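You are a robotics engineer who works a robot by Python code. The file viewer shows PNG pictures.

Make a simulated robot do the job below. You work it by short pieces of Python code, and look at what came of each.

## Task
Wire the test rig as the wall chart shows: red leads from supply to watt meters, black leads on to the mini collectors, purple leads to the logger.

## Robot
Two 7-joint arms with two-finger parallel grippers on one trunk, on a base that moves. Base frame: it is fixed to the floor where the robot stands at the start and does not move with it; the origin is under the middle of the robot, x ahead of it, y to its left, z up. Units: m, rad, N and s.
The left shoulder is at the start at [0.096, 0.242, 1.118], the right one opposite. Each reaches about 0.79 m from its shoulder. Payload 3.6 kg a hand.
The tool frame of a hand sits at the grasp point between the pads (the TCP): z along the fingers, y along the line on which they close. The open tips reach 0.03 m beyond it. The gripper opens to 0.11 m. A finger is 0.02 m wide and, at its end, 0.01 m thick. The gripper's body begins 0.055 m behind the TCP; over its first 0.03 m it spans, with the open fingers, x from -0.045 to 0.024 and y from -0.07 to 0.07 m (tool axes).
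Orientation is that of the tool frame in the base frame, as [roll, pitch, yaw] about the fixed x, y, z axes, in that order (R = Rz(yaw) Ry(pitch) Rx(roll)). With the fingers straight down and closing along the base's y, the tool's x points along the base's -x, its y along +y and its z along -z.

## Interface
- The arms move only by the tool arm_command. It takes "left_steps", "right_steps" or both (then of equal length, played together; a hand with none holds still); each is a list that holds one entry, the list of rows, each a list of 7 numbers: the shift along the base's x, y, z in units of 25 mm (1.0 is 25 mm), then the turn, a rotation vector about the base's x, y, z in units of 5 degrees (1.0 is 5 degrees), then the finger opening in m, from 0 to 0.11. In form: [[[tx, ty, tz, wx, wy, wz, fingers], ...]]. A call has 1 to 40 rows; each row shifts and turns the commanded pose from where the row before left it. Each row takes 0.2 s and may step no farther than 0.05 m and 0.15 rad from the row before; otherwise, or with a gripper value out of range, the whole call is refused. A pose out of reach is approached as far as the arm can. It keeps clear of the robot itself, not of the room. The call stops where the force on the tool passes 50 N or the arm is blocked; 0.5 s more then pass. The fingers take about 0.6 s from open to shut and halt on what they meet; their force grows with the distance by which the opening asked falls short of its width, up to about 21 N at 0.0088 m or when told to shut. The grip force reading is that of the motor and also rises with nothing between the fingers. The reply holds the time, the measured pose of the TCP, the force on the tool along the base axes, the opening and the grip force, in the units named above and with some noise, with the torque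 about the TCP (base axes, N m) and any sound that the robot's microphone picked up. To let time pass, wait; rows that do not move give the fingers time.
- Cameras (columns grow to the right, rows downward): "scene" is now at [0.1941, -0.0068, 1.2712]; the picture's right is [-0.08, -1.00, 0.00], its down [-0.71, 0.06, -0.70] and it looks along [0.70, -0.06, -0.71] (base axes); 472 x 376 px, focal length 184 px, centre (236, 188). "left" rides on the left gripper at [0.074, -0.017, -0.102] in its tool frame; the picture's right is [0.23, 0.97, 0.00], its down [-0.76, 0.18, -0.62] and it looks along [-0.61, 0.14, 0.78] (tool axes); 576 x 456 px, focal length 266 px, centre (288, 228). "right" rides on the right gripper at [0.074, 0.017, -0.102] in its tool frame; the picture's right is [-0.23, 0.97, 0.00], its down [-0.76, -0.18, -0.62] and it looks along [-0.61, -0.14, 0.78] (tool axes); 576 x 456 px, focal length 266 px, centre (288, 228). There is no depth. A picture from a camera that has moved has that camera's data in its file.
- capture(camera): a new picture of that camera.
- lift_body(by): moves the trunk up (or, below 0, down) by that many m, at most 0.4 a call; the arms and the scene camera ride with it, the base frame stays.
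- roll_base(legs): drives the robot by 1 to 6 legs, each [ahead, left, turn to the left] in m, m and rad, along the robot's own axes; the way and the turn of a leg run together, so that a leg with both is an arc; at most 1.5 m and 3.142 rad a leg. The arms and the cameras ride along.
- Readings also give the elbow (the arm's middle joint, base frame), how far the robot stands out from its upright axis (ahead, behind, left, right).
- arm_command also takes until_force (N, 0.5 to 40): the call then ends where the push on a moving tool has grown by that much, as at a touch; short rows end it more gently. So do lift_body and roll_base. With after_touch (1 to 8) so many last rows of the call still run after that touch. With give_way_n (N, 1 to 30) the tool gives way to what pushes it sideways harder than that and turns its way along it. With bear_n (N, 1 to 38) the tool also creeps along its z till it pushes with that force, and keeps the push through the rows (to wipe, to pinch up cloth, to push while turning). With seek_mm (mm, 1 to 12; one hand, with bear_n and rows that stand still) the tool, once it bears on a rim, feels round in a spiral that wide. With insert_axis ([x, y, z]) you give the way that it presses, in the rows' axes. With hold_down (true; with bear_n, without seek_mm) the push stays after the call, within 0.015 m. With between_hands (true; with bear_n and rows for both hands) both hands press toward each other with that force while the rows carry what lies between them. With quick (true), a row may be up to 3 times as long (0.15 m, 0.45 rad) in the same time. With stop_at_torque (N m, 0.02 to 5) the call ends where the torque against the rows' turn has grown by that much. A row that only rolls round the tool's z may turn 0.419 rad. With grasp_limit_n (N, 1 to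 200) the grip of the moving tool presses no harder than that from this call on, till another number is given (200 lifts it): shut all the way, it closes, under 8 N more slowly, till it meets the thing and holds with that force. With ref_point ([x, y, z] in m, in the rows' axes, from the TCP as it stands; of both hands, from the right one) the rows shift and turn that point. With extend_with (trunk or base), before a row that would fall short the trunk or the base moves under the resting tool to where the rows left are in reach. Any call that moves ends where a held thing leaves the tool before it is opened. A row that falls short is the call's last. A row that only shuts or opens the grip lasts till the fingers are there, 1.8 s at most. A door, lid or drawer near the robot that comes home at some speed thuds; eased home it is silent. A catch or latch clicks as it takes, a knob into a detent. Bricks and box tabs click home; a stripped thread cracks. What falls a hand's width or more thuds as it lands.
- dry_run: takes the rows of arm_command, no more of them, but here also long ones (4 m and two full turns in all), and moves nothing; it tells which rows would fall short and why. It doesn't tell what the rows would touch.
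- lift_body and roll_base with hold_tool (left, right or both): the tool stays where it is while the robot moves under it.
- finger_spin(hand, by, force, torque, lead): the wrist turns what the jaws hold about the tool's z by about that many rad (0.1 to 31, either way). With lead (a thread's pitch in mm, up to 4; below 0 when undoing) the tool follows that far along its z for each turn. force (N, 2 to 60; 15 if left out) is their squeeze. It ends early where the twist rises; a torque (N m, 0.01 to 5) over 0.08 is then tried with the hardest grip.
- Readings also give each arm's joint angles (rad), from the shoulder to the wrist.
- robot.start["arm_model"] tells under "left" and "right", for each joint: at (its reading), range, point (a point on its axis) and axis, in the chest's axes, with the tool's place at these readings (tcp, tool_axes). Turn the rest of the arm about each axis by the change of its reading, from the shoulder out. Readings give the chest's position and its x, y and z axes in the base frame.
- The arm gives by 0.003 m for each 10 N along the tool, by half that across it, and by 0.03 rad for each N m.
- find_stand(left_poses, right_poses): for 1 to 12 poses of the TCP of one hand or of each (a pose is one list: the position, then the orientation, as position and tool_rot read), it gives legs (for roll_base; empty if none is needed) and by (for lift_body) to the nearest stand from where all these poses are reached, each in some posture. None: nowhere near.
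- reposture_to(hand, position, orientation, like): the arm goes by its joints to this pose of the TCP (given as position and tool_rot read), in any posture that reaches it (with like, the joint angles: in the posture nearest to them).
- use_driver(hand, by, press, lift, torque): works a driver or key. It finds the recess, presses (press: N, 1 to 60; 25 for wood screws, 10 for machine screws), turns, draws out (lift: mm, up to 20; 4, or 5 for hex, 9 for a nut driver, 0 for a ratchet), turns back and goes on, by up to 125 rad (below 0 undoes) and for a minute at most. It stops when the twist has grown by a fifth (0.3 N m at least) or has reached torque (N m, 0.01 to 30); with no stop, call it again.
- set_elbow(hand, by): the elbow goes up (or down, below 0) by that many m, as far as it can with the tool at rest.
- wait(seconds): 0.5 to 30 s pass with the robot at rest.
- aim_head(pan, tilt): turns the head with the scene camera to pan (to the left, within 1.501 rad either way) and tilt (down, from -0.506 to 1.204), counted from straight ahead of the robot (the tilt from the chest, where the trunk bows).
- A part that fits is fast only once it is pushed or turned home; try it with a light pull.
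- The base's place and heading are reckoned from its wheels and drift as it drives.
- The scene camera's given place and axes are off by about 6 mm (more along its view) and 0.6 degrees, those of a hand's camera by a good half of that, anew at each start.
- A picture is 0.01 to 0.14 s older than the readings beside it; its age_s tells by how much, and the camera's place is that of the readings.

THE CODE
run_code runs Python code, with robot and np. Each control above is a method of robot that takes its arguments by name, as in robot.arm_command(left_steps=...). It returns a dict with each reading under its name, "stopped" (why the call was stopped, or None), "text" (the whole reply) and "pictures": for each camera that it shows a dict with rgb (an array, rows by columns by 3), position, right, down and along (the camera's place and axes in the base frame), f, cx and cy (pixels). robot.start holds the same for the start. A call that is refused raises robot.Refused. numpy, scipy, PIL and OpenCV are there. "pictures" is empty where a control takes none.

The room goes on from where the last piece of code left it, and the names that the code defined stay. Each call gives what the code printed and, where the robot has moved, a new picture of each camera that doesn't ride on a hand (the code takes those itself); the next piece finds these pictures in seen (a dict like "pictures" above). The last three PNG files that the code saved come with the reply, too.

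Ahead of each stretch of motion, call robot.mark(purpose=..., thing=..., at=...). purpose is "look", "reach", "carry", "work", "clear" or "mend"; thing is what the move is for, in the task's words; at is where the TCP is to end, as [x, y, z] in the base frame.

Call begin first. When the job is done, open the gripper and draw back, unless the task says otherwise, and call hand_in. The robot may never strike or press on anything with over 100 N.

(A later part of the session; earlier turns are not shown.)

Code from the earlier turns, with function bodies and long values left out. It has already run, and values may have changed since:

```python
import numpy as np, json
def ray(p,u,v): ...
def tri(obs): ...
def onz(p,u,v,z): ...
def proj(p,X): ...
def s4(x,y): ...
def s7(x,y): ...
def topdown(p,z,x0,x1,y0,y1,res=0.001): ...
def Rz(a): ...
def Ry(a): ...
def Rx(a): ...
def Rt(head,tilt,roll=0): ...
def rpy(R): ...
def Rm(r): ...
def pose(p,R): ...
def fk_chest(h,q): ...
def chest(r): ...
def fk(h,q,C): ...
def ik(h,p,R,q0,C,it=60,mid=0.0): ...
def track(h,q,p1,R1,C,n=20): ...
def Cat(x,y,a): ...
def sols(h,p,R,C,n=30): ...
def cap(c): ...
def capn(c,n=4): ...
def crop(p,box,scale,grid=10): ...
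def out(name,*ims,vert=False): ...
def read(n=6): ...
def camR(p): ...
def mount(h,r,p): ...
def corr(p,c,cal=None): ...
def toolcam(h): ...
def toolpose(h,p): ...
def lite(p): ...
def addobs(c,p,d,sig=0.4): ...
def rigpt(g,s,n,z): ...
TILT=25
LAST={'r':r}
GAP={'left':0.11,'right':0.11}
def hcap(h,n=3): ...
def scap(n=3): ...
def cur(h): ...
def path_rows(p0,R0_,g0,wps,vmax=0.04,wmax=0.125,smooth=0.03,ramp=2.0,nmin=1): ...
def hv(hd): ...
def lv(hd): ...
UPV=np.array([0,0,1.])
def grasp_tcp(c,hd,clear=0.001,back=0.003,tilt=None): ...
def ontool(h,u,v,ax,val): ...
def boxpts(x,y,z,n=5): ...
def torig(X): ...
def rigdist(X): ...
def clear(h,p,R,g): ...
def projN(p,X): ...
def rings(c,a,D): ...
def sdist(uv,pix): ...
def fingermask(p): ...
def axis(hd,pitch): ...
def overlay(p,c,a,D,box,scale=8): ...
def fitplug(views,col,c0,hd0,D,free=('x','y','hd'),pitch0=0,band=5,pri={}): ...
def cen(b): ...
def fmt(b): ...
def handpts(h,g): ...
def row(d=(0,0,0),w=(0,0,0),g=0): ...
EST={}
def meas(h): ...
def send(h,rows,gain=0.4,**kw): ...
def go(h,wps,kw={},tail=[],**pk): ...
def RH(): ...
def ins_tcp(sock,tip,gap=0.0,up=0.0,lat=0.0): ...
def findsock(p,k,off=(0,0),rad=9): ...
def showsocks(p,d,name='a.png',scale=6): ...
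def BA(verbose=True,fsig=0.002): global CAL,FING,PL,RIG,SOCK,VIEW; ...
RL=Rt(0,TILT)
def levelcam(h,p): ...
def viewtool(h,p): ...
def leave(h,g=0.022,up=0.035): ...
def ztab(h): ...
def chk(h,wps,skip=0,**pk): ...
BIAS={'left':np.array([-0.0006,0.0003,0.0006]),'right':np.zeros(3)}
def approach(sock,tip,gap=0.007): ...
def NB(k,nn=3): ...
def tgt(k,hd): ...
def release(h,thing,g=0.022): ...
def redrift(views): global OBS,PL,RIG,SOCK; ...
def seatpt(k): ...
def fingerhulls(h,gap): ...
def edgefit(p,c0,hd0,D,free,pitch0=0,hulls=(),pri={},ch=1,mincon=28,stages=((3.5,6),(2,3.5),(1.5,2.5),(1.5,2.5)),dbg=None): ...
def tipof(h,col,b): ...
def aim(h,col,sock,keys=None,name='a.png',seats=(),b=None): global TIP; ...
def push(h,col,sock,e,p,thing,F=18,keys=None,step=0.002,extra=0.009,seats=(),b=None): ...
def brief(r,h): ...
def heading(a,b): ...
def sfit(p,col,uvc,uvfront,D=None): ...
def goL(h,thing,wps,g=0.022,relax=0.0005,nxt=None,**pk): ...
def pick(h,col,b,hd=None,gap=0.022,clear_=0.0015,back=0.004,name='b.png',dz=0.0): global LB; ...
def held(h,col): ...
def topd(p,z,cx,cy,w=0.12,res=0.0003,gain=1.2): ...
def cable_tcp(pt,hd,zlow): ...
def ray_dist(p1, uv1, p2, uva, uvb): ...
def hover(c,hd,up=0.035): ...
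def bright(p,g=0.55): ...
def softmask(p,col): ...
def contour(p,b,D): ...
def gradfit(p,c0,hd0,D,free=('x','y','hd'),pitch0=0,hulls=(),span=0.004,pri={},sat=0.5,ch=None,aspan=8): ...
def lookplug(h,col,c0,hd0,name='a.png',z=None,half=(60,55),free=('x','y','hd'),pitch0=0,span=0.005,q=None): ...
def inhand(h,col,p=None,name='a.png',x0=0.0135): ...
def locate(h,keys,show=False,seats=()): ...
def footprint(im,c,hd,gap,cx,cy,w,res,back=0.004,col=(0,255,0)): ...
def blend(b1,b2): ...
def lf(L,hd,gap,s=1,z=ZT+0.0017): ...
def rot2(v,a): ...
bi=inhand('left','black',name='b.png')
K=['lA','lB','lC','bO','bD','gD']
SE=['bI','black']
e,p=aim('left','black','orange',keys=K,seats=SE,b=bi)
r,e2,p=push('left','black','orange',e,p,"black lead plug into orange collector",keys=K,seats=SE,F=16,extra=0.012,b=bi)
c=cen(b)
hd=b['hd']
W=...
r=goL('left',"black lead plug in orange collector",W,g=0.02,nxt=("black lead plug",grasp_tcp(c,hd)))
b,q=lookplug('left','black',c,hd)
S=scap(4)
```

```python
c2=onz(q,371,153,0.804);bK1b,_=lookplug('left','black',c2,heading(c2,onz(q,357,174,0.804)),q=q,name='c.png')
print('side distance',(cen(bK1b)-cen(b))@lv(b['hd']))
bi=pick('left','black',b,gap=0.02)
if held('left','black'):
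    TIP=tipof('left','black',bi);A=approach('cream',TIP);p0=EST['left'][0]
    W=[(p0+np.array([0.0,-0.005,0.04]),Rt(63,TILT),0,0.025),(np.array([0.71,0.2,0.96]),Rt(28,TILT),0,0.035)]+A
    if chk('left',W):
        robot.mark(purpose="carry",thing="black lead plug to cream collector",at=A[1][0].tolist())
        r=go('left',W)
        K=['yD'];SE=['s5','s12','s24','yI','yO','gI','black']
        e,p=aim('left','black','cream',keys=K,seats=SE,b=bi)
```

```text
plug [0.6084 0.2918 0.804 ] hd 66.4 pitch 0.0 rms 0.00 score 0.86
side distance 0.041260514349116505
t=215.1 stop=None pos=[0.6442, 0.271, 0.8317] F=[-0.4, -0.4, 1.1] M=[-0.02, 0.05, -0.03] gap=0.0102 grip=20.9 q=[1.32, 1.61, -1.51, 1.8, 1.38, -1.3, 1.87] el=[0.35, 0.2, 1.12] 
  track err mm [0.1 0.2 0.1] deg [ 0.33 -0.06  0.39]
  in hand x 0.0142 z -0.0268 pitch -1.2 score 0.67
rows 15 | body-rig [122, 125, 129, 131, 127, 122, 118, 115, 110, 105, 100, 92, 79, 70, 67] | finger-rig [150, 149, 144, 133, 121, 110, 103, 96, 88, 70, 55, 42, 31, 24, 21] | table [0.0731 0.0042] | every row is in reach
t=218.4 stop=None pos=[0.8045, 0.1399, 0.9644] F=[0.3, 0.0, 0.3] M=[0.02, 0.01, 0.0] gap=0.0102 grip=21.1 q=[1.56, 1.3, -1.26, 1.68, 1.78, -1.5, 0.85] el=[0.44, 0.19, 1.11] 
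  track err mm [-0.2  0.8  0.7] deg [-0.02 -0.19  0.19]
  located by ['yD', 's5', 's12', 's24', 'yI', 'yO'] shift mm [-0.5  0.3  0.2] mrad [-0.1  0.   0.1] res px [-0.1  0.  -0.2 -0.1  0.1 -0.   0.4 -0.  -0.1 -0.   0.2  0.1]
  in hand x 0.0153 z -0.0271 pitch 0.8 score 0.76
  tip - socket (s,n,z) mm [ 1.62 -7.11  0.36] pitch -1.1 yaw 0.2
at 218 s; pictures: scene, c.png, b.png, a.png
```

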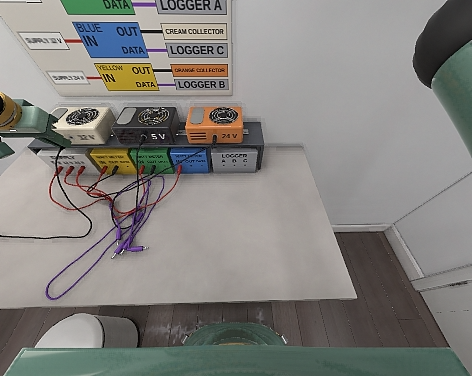

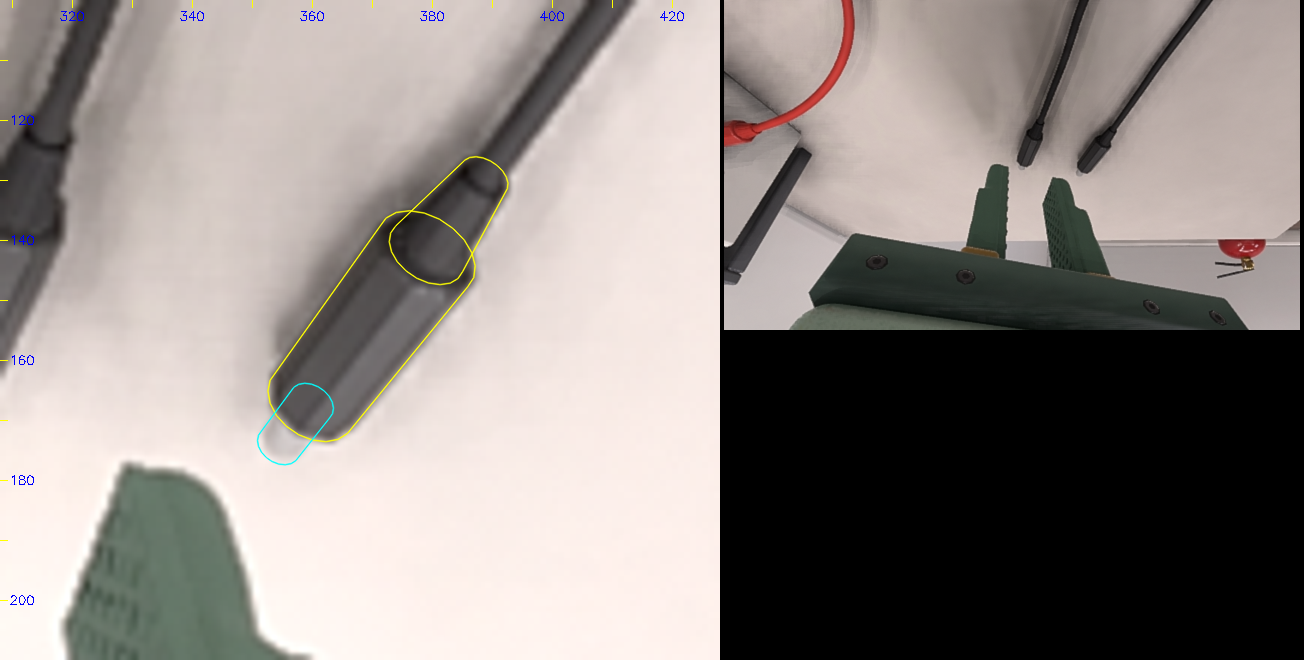

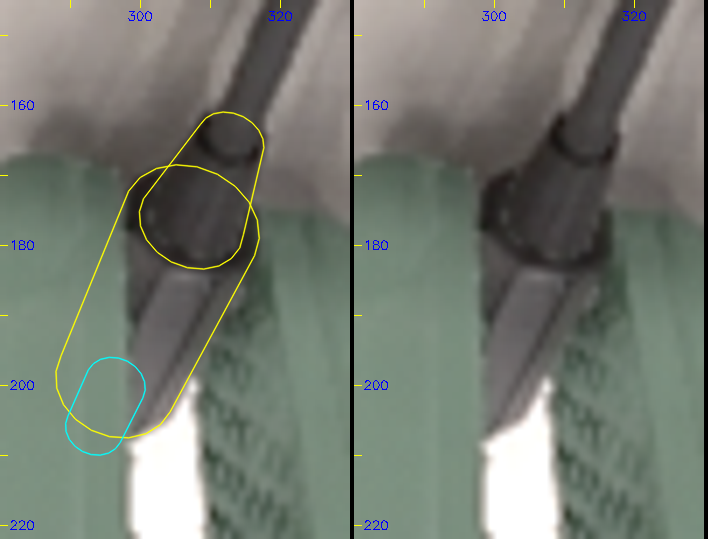

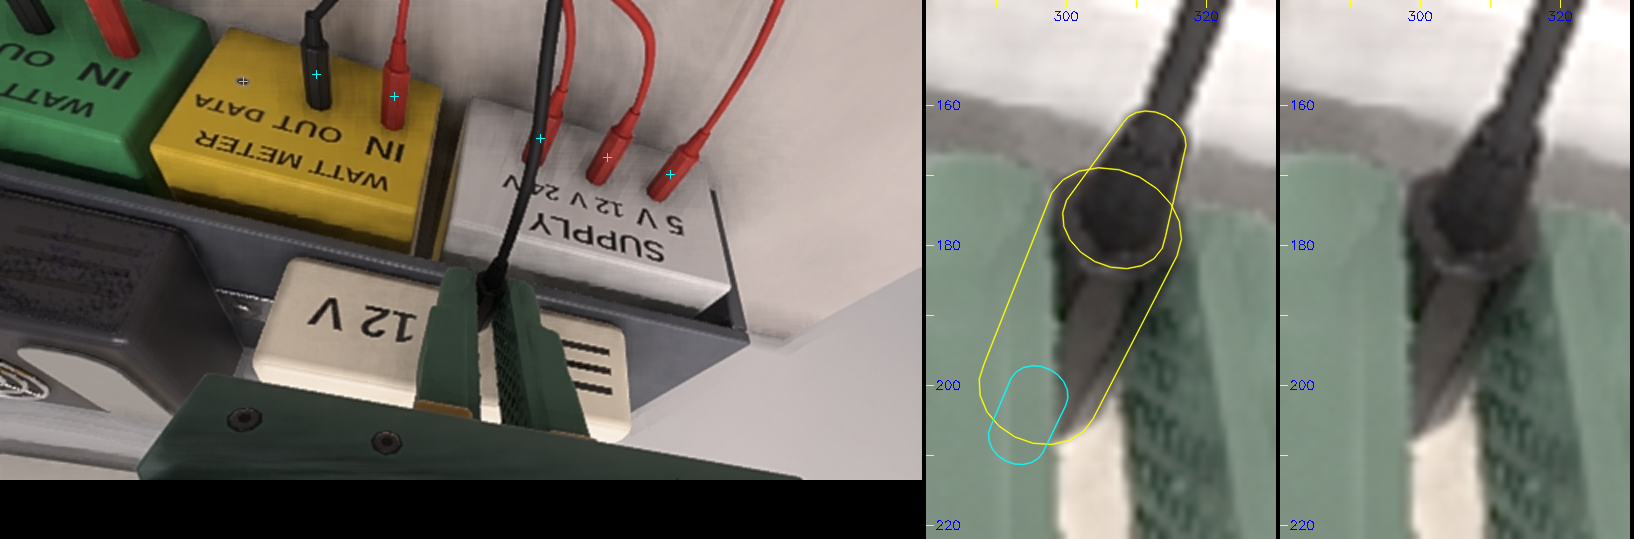

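```python
bi2=dict(bi);bi2['pitch']=-0.4;bi2['x']=0.0146;bi2['z']=-0.0269
e,p=aim('left','black','cream',keys=K,seats=SE,b=bi2)
r,e2,p=push('left','black','cream',e,p,"black lead plug into cream collector",keys=K,seats=SE,F=16,extra=0.012,b=bi2)
S=scap(4);out('b.png',crop(S,(0,100,280,310),4))
```

```text
located by ['yD', 's5', 's12', 's24', 'yI', 'yO'] shift mm [-0.5  0.3  0.2] mrad [-0.1  0.   0.1] res px [-0.1  0.  -0.2 -0.1  0.1 -0.   0.4  0.  -0.1 -0.   0.2  0.1]
  in hand x 0.0154 z -0.0271 pitch 0.4 score 0.76
  tip - socket (s,n,z) mm [ 1.62 -6.69  0.57] pitch -0.2 yaw 0.2
t=221.7 stop=stopped in row 14 (left hand): the force on the tool changed by as much as was asked; the commanded pose now l pos=[0.8217, 0.1409, 0.9638] F=[-6.8, 1.3, 3.4] M=[0.05, 0.16, 0.07] gap=0.0102 grip=20.9 q=[1.56, 1.24, -1.26, 1.6, 1.79, -1.53, 0.84] el=[0.46, 0.18, 1.11] ['heard: snap']
  located by ['yD', 's5', 's12', 's24', 'yI', 'yO'] shift mm [-0.3 -0.3  0.5] mrad [-0.4 -0.1  0.8] res px [ 0.   0.2 -0.1  0.   0.1  0.2  0.7 -0.7 -0.4 -0.1 -0.3 -0.3]
  in hand x 0.0136 z -0.0266 pitch -0.6 score 0.64
  tip - socket (s,n,z) mm [ 0.46  9.75 -0.37] pitch -0.9 yaw 0.3
at 222 s; pictures: scene, a.png, b.png
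```

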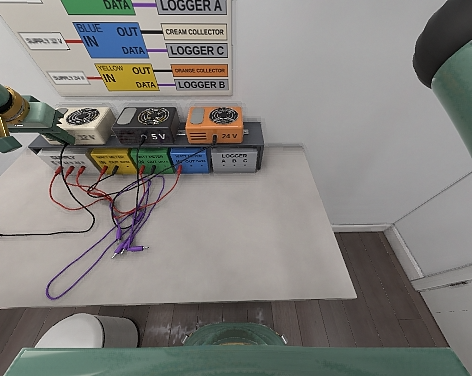

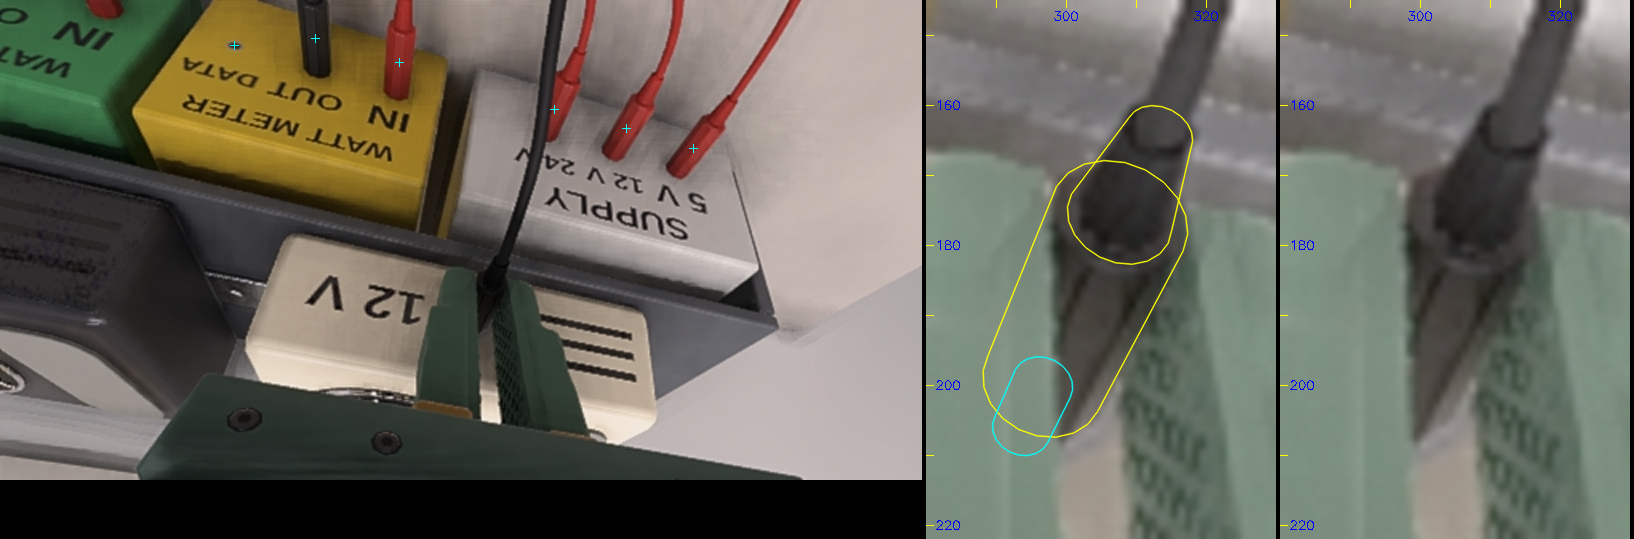

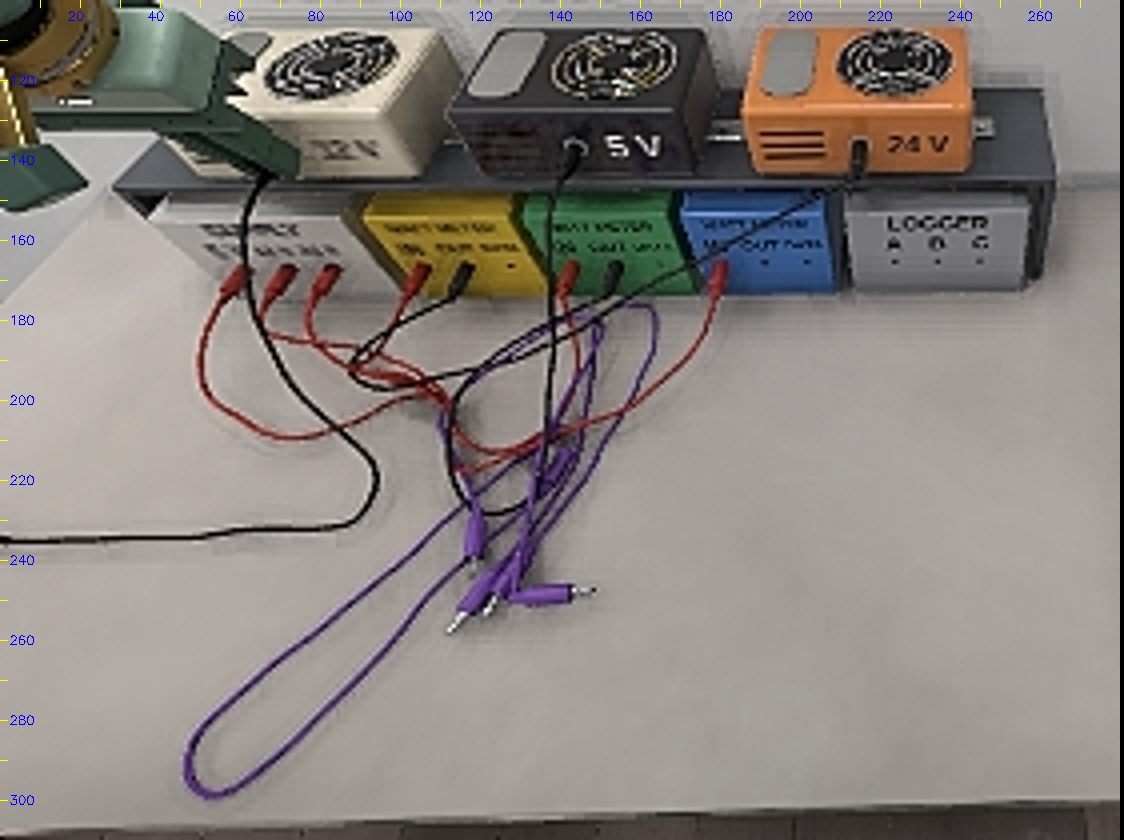

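```python
RL25=RL.copy();BIAS25=BIAS['left'].copy()
TILT=38;RL=Rt(0,TILT);BIAS['left']=RL@RL25.T@BIAS25;print(BIAS)
c=np.array([0.607,0.29,0.804]);hd=68
GAP['left']=0.02
W=[leave('left',0.02),(np.array([0.72,0.2,0.99]),Rt(28,30),0.024),(hover(c,hd)+UPV*0.045+hv(0)*0.02-lv(0)*0.01,Rt(hd-5,TILT),0.024),(hover(c,hd,0.04),Rt(hd,TILT),0.024,0.025)]
ok=chk('left',W,skip=2)
tip0=np.array([0.031+0.0095+0.001,0.0004,-0.026])
for s in ['bO','bD','gD','yD','lA','lB','lC']:
    t=ins_tcp(SOCK[s],tip0,gap=-0.0095);print(s,np.round(t,3),clear('left',t,Rt(RH(),TILT),0.02))
```

```text
{'left': array([0.001 , 0.0004, 0.    ]), 'right': array([0., 0., 0.])}
rows 14 | body-rig [65, 82, 99, 109, 120, 130, 135, 141, 150, 162, 174, 176, 177, 178] | finger-rig [7, 15, 30, 50, 72, 92, 110, 120, 132, 148, 164, 178, 187, 190] | table [0.0799 0.041 ] | every row is in reach
bO [ 0.83  -0.177  0.863] [0.0484 0.0057 0.074  0.0351]
bD [ 0.833 -0.211  0.863] [0.0484 0.0057 0.074  0.0351]
gD [ 0.822 -0.094  0.863] [0.0484 0.0057 0.074  0.0351]
yD [0.81  0.022 0.863] [0.0484 0.0057 0.074  0.0351]
lA [ 0.84  -0.281  0.863] [0.0484 0.0057 0.074  0.0351]
lB [ 0.844 -0.315  0.863] [0.0484 0.0057 0.074  0.0351]
lC [ 0.847 -0.348  0.863] [0.0484 0.0057 0.074  0.0351]
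at 222 s; pictures: scene
```

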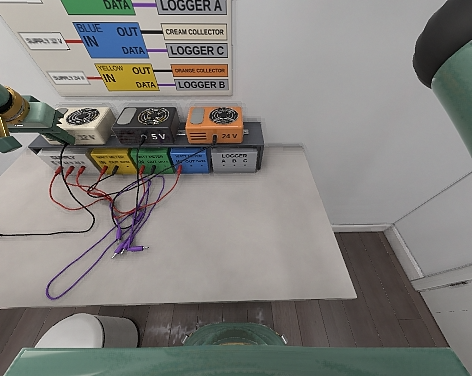

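```python
GAP['left']=0.0
r=goL('left',"black lead plug in cream collector",W,g=0.02,nxt=("black lead plug",grasp_tcp(c,hd)))
H=hcap('left',4)
out('b.png',crop(bright(H,0.7),(0,0,576,330),2),topd(bright(H,0.7),0.804,0.61,0.28,0.06,0.0002,1.0))
```

```text
t=223.4 stop=None pos=[0.8227, 0.1398, 0.9626] F=[-0.4, 0.5, -0.1] M=[-0.02, 0.04, 0.0] gap=0.0201 grip=0.0 q=[1.56, 1.24, -1.25, 1.61, 1.78, -1.51, 0.83] el=[0.46, 0.18, 1.1] 
  track err mm [ 1.  -1.1 -0.5] deg [-0.29 -0.72 -0.51]
t=227.2 stop=None pos=[0.5992, 0.2691, 0.8698] F=[0.6, -0.3, -0.7] M=[-0.01, 0.01, 0.02] gap=0.0242 grip=0.0 q=[1.34, 1.83, -1.54, 2.11, 1.1, -1.36, 2.11] el=[0.29, 0.19, 1.14] 
  track err mm [1.  0.7 0.3] deg [ 0.16 -0.63 -0.2 ]
at 227 s; pictures: scene, b.png
```

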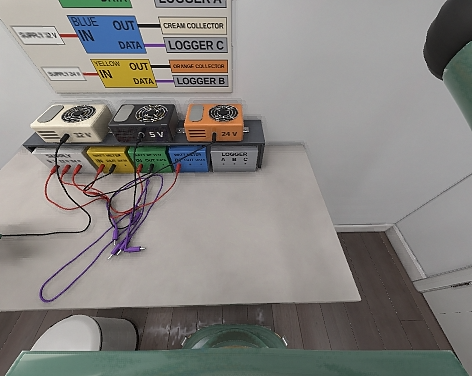

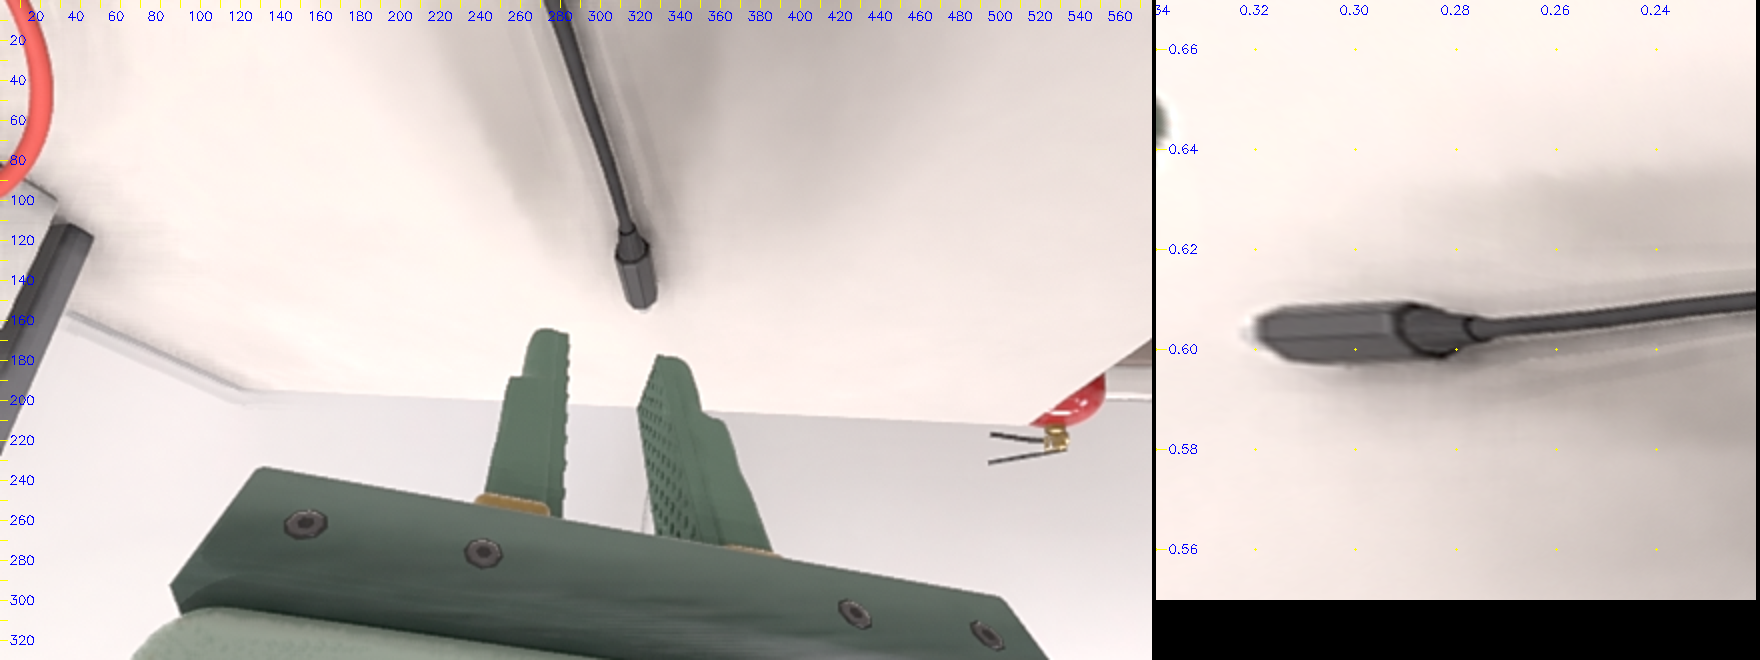

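```python
b,q=lookplug('left','black',np.array([0.603,0.298]),91)
for h_ in (b['hd'],85,80):
    g=grasp_tcp(cen(b),h_,clear=0.0015,back=0.004)
    ok=chk('left',[(g+UPV*0.012,Rt(h_,TILT),0.022,0.02),(g,Rt(h_,TILT),0.022,0.01)])
    if ok: break
print(h_)
```

```text
plug [0.6024 0.2982 0.804 ] hd 92.3 pitch 0.0 rms 0.00 score 0.84
rows 7 | body-rig [176, 171, 164, 159, 156, 155, 155] | finger-rig [189, 189, 189, 189, 188, 187, 187] | table [0.0404 0.0015] | every row is in reach
92.33296981045346
at 227 s; pictures: scene, a.png
```

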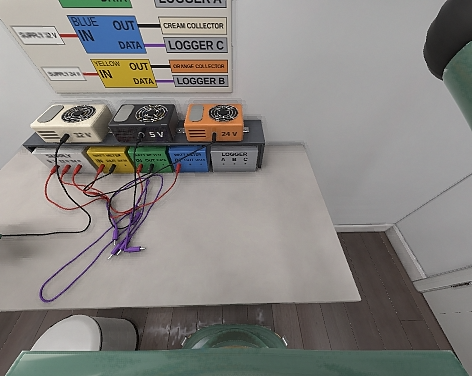

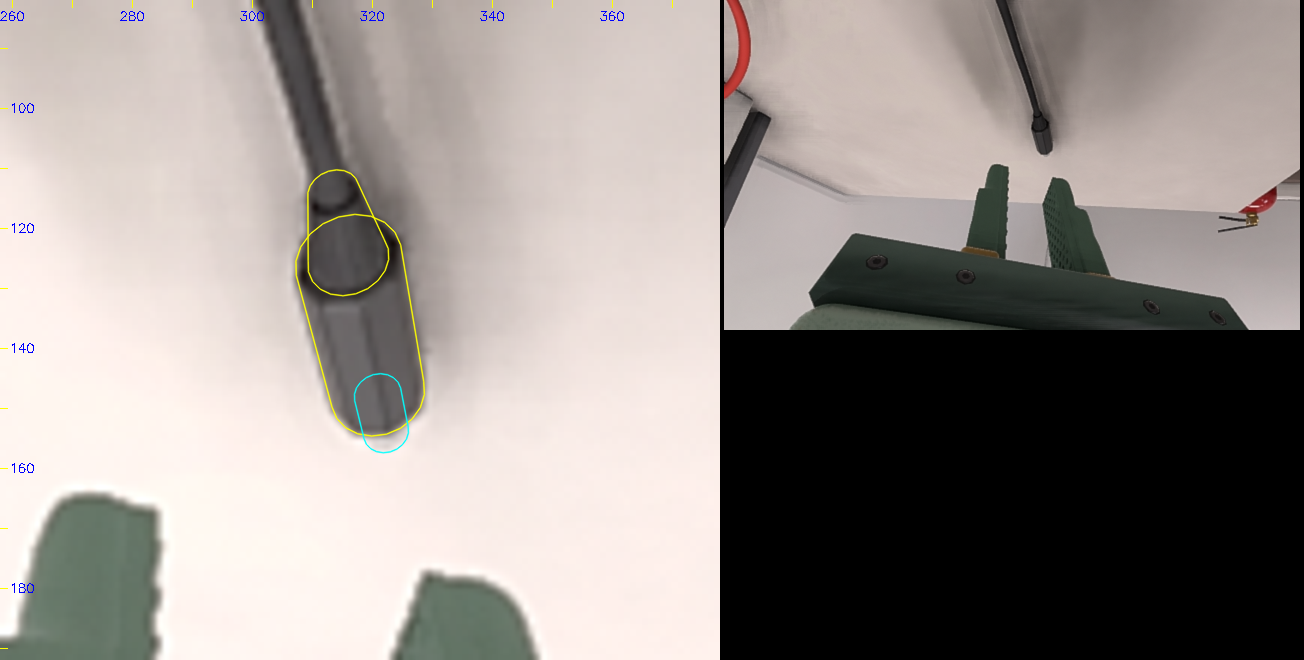

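```python
robot.mark(purpose="reach",thing="black lead plug",at=grasp_tcp(cen(b),87).tolist())
bi=pick('left','black',b,hd=87,gap=0.022,clear_=0.001,back=0.003)
print(held('left','black'),'z from table',0.804-EST['left'][0][2],'x from look',(cen(b)-EST['left'][0])@hv(87))
S=scap(6)
out('a.png',crop(S,(0,100,280,310),4))
```

```text
t=229.6 stop=None pos=[0.6016, 0.2781, 0.8299] F=[-0.4, -0.4, -0.2] M=[0.03, -0.01, 0.0] gap=0.0103 grip=20.5 q=[1.28, 1.64, -1.55, 1.95, 1.22, -1.6, 2.5] el=[0.34, 0.2, 1.11] 
  track err mm [ 0.3 -2.2  0.6] deg [ 0.52 -0.05  0.03]
  in hand x 0.0178 z -0.0254 pitch -2.5 score 0.70
True z from table -0.02553343081193815 x from look 0.01769890830577291
at 230 s; pictures: scene, b.png, a.png
```

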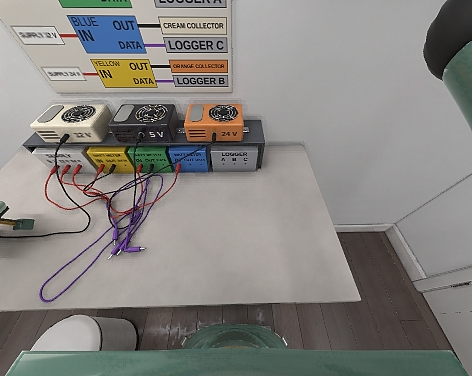

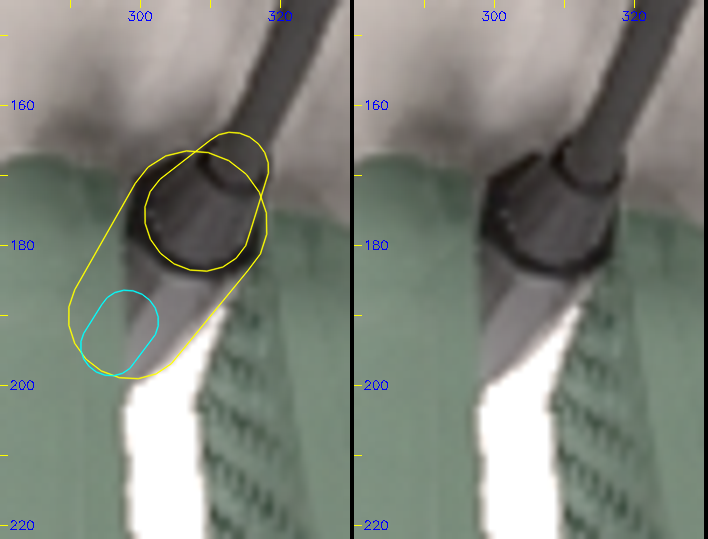

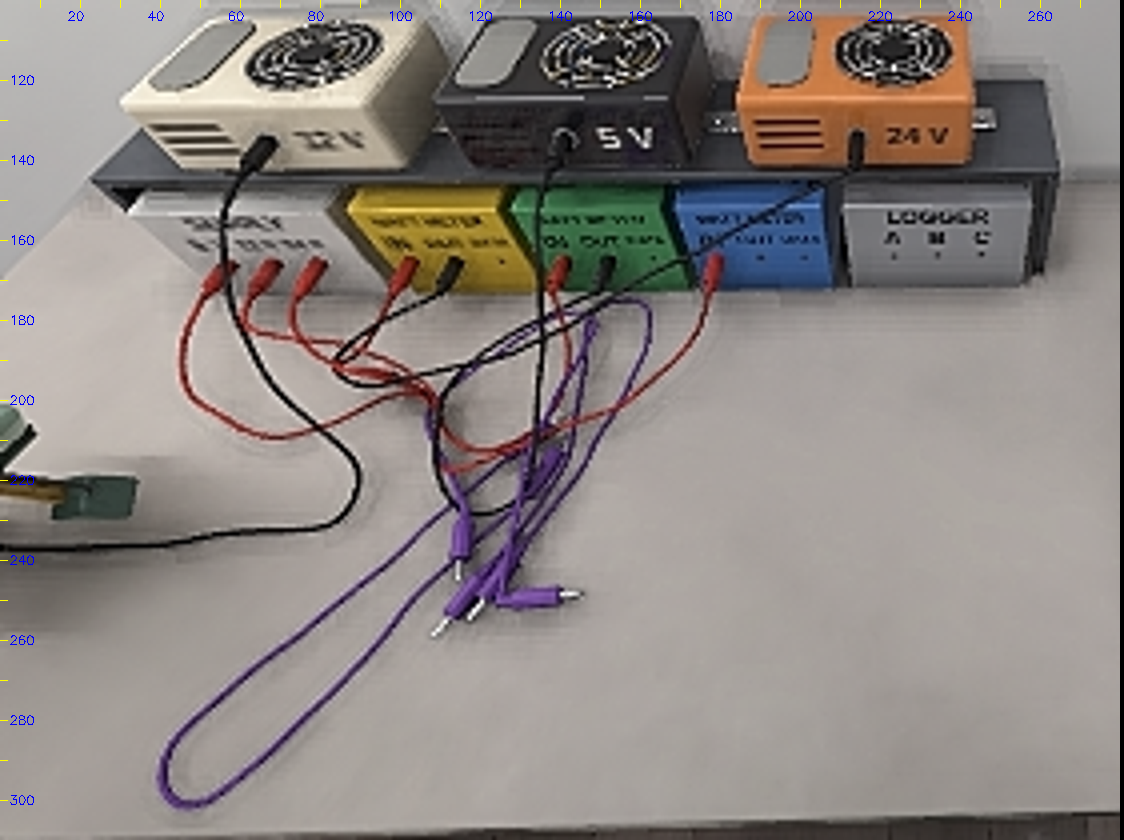

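```python
bi['pitch']=-1.0
TIP=tipof('left','black',bi);print(TIP);p0=EST['left'][0]
fin=ins_tcp(SOCK['bO'],TIP,gap=0.007)
W=[(p0+np.array([0.003,-0.003,0.04]),Rt(82,TILT),0,0.025),(np.array([0.68,0.2,0.97]),Rt(40,28),0,0.04),(np.array([0.755,0.0,0.99]),Rt(10,22),0,0.04),(np.array([0.755,-0.16,0.96]),Rt(RH(),24),0,0.035),
   (ins_tcp(SOCK['bO'],TIP,gap=0.05,up=0.018),Rt(RH(),34),0,0.03),(fin,Rt(RH(),TILT),0,0.015)]
print(np.round([w[0] for w in W],3))
ok=chk('left',W)
```

```text
[ 0.0409  0.0004 -0.0257]
[[ 0.605  0.277  0.87 ]
 [ 0.68   0.2    0.97 ]
 [ 0.755  0.     0.99 ]
 [ 0.755 -0.16   0.96 ]
 [ 0.771 -0.183  0.881]
 [ 0.814 -0.179  0.863]]
rows 26 | body-rig [158, 159, 159, 158, 157, 151, 146, 145, 144, 140, 134, 130, 125, 122, 120, 119, 119, 119, 116, 108, 103, 98, 88, 76, 67, 64] | finger-rig [194, 192, 185, 173, 160, 148, 138, 132, 127, 121, 113, 104, 95, 89, 88, 91, 95, 96, 91, 79, 71, 62, 49, 35, 25, 22] | table [0.0426 0.0041] | every row is in reach
at 230 s; pictures: scene
```

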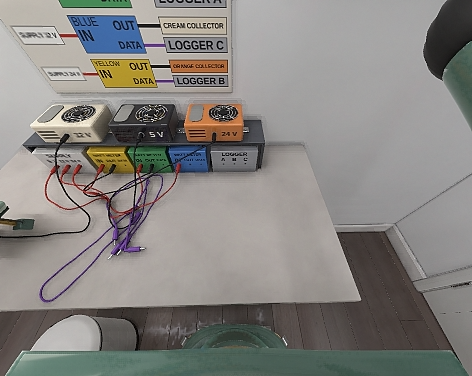

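```python
robot.mark(purpose="carry",thing="black lead plug to blue meter OUT",at=fin.tolist())
r=go('left',W)
K=['lA','lB','lC','bD','gD'];SE=['bI','gO','gI']
e,p=aim('left','black','bO',keys=K,seats=SE,b=bi)
S=scap(4);out('b.png',crop(S,(0,100,280,310),4))
```

```text
t=235.3 stop=None pos=[0.8167, -0.1801, 0.8634] F=[-0.3, -0.5, 0.9] M=[0.08, 0.01, 0.03] gap=0.0102 grip=21.0 q=[1.4, 0.67, -1.46, 2.05, 1.13, -1.77, 1.96] el=[0.59, 0.07, 1.02] 
  track err mm [ 2.7 -0.8 -0.5] deg [-0.21 -0.17  0.18]
  located by ['lA', 'lB', 'lC', 'bD', 'gD', 'gO', 'gI'] shift mm [-1.4 -0.8 -0.2] mrad [-0.2  0.2 -0.9] res px [ 0.1  0.1  0.1 -0.  -0.2 -0.1 -0.1 -0.   0.1 -0.2  0.2 -0.2 -0.4  0.6]
  in hand x 0.0198 z -0.0260 pitch -1.9 score 0.63
  tip - socket (s,n,z) mm [-1.34 -5.58 -1.42] pitch -0.9 yaw 0.1
at 235 s; pictures: scene, a.png, b.png
```

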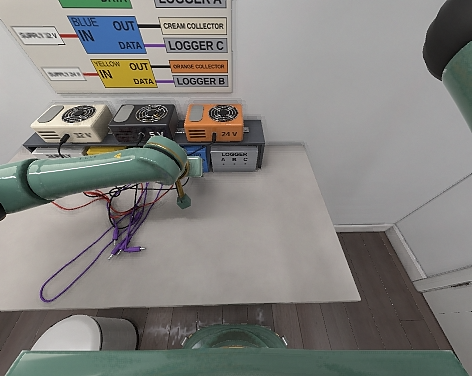

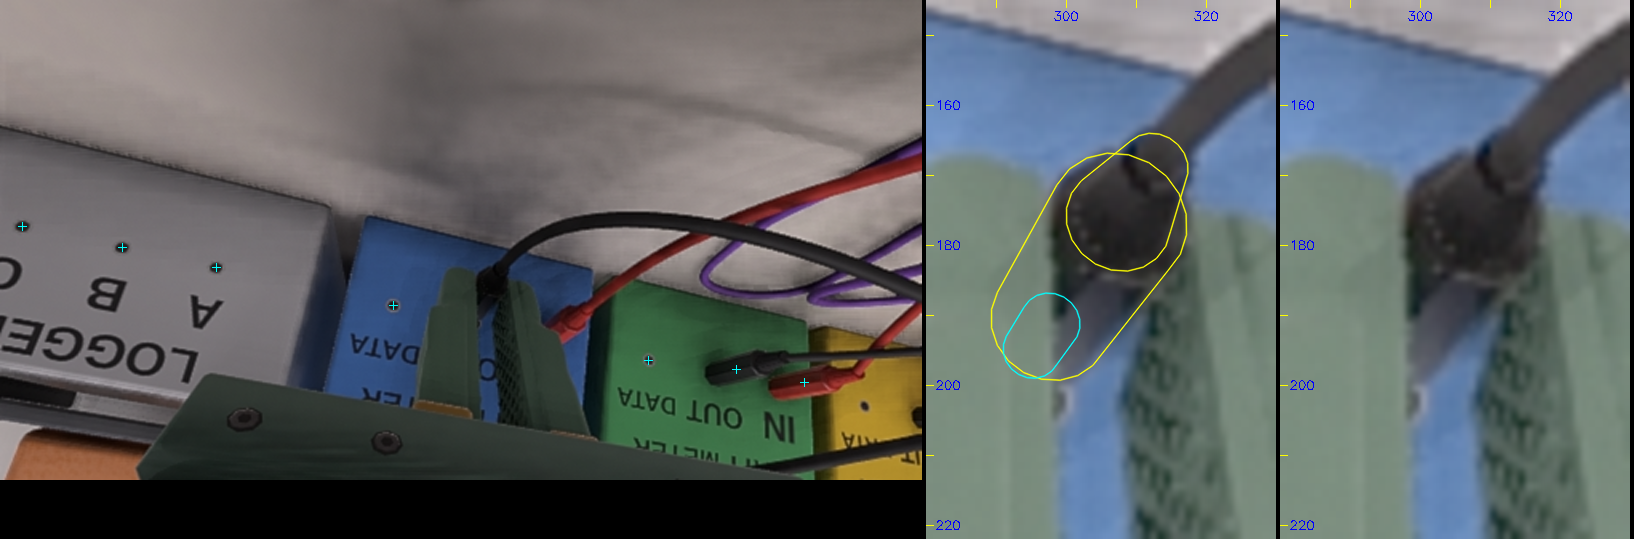

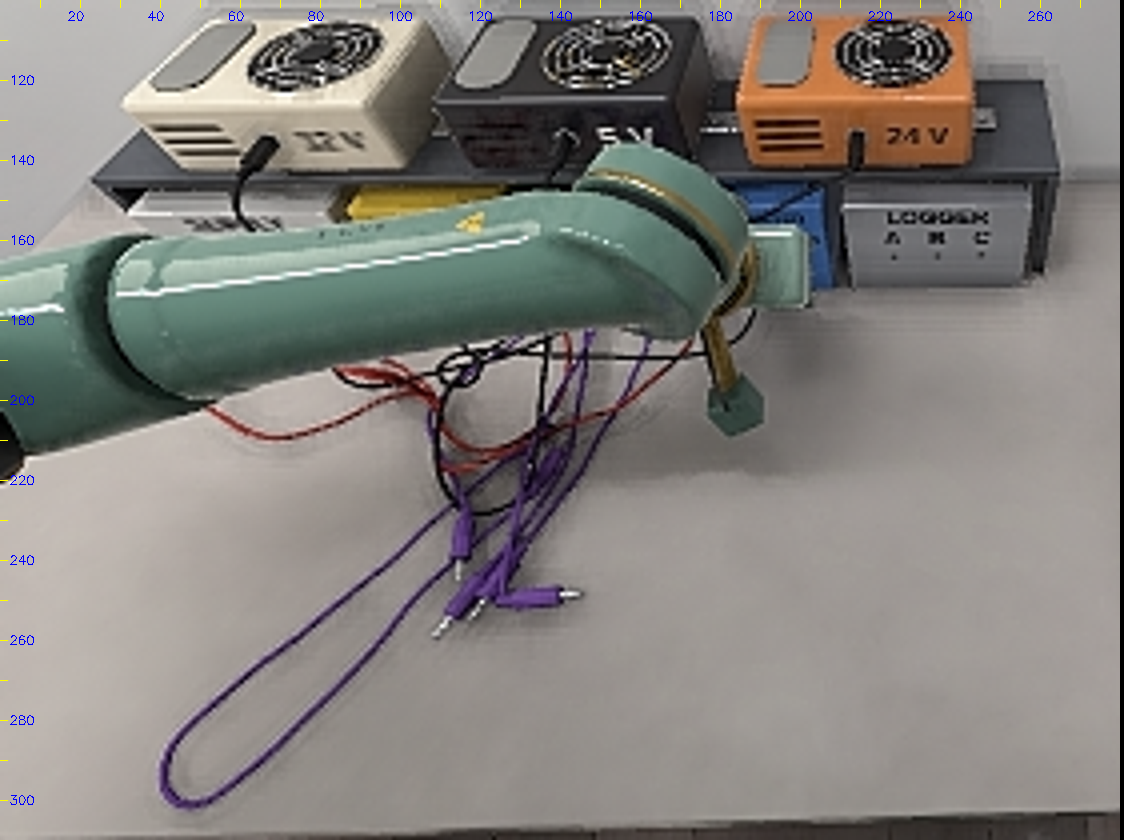

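```python
r,e2,p=push('left','black','bO',e,p,"black lead plug into blue meter OUT",keys=K,seats=SE,F=16,extra=0.012,b=bi)
S=scap(8);out('b.png',crop(S,(80,160,200,280),10))
```

```text
t=238.4 stop=stopped in row 13 (left hand): the force on the tool changed by as much as was asked; the commanded pose now l pos=[0.8298, -0.1775, 0.8646] F=[-5.0, 0.6, 1.0] M=[0.02, 0.08, 0.01] gap=0.0102 grip=21.4 q=[1.4, 0.66, -1.44, 1.99, 1.14, -1.73, 1.89] el=[0.59, 0.07, 1.02] ['heard: snap']
  located by ['lA', 'lB', 'bD', 'gD', 'gO', 'gI'] shift mm [-0.1 -1.3 -0.3] mrad [-0.1  0.2 -0.3] res px [ 0.1 -0.1 -0.1  0.  -0.1  0.1 -0.1 -0.2  0.5 -0.2 -0.1  0.6]
  in hand x 0.0191 z -0.0260 pitch -1.4 score 0.61
  tip - socket (s,n,z) mm [ 0.21  8.64 -0.02] pitch -1.5 yaw -0.0
at 238 s; pictures: scene, a.png, b.png
```

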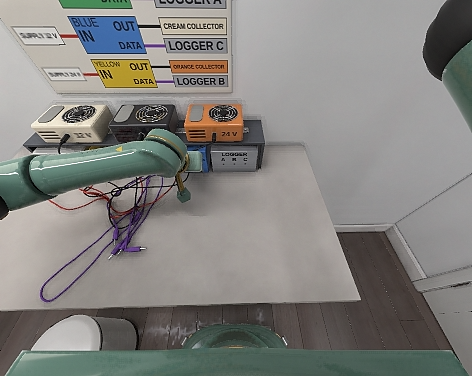

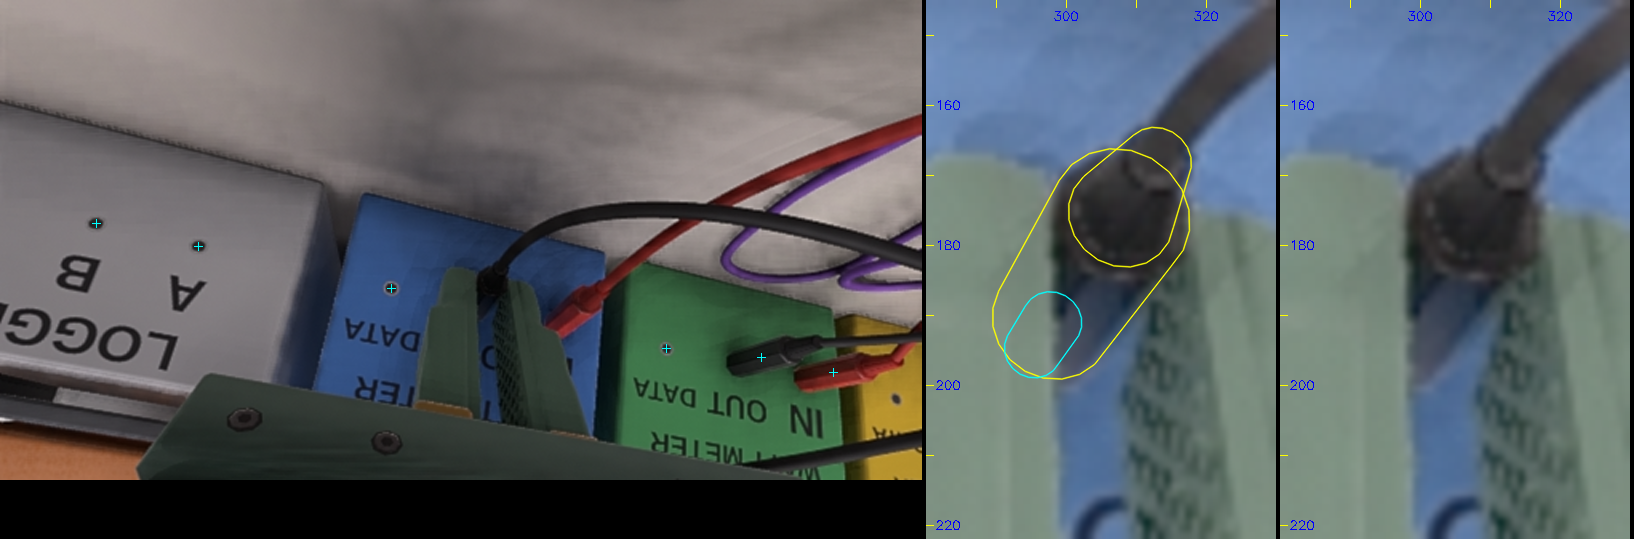

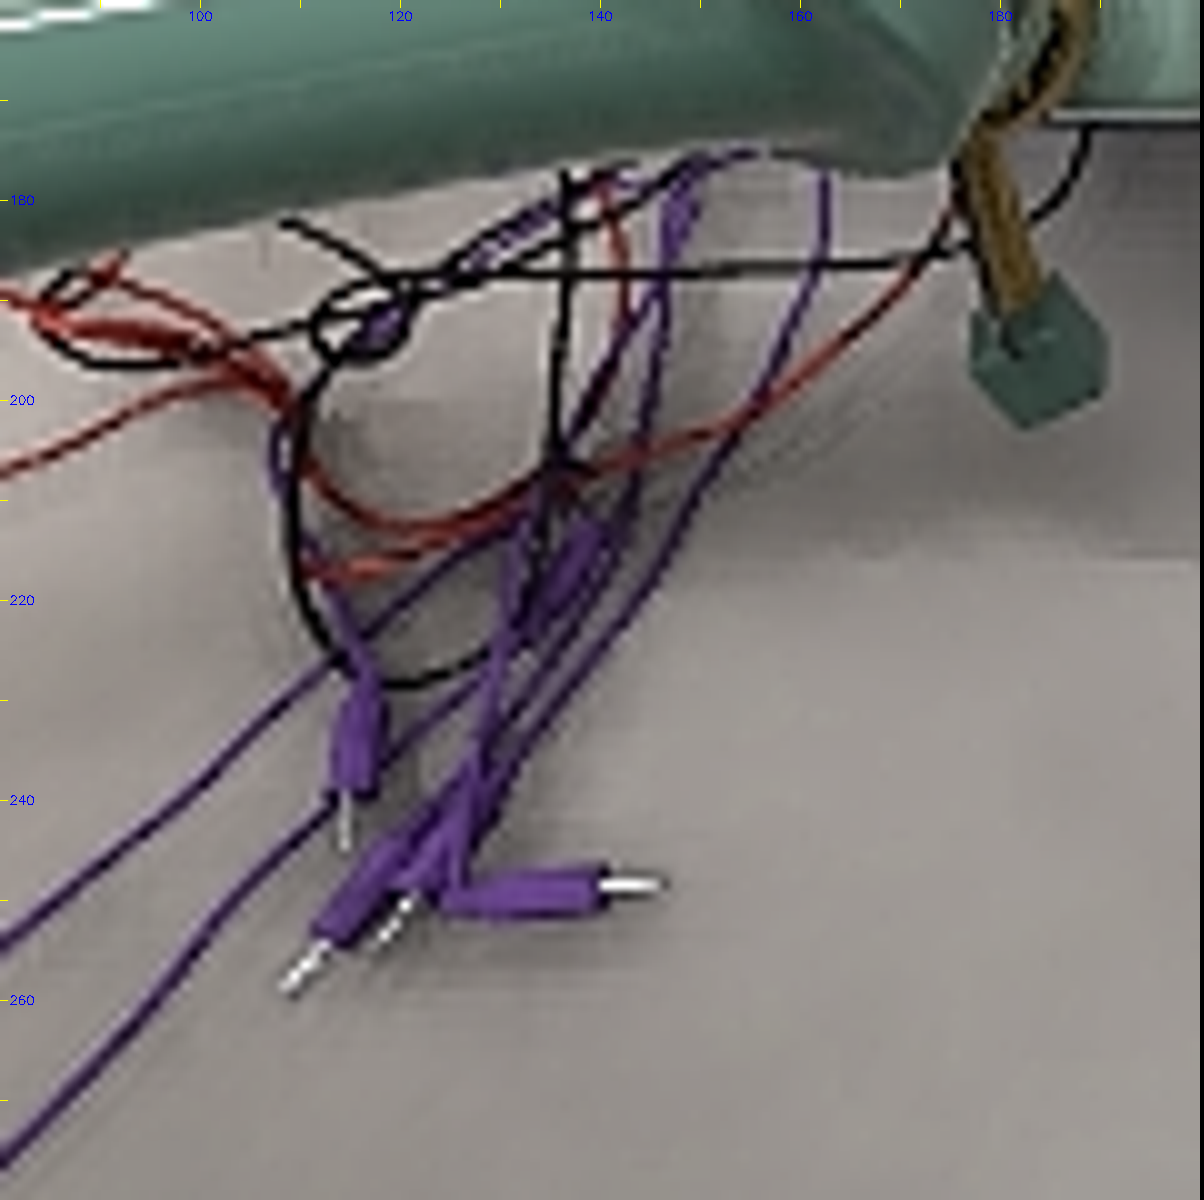

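```python
S=scap(10)
bP3b=sfit(S,'purple',(115.3,236),(114.6,244))
bP3a=sfit(S,'purple',(135.5,249.2),(145,248.5))
bP2a=sfit(S,'purple',(116,250),(108.5,259))
out('a.png',topd(bright(S,0.8),0.803,0.66,-0.03,0.11,0.0002,1.1))
print([l for l in LAST['r']['text'].split('\n') if l.startswith(('trunk','chest','stands','left joints'))])
```

```text
scene fit [ 0.6286 -0.0295  0.804 ] hd -161.0 (-158.2) rms 0.41 rig [ 0.049 -0.218]
  scene fit [ 0.5992 -0.0926  0.804 ] hd -80.4 (-81.0) rms 0.31 rig [-0.01  -0.253]
  scene fit [ 0.5952 -0.0475  0.804 ] hd 167.6 (160.9) rms 0.35 rig [ 0.035 -0.253]
["left joints allow a turn about the tool's z of: [5.411, -2.094]", 'trunk travel left (down, up): [-0.231, 0.532]', 'stands out: [0.589, 0.296, 0.475, 0.568]', 'chest position: [0.3583, -0.3561, 1.118]', 'chest axes: [[0.9734, 0.0762, -0.2161], [-0.078, 0.997, 0.0], [0.2155, 0.0169, 0.9764]]']
at 238 s; pictures: a.png
```

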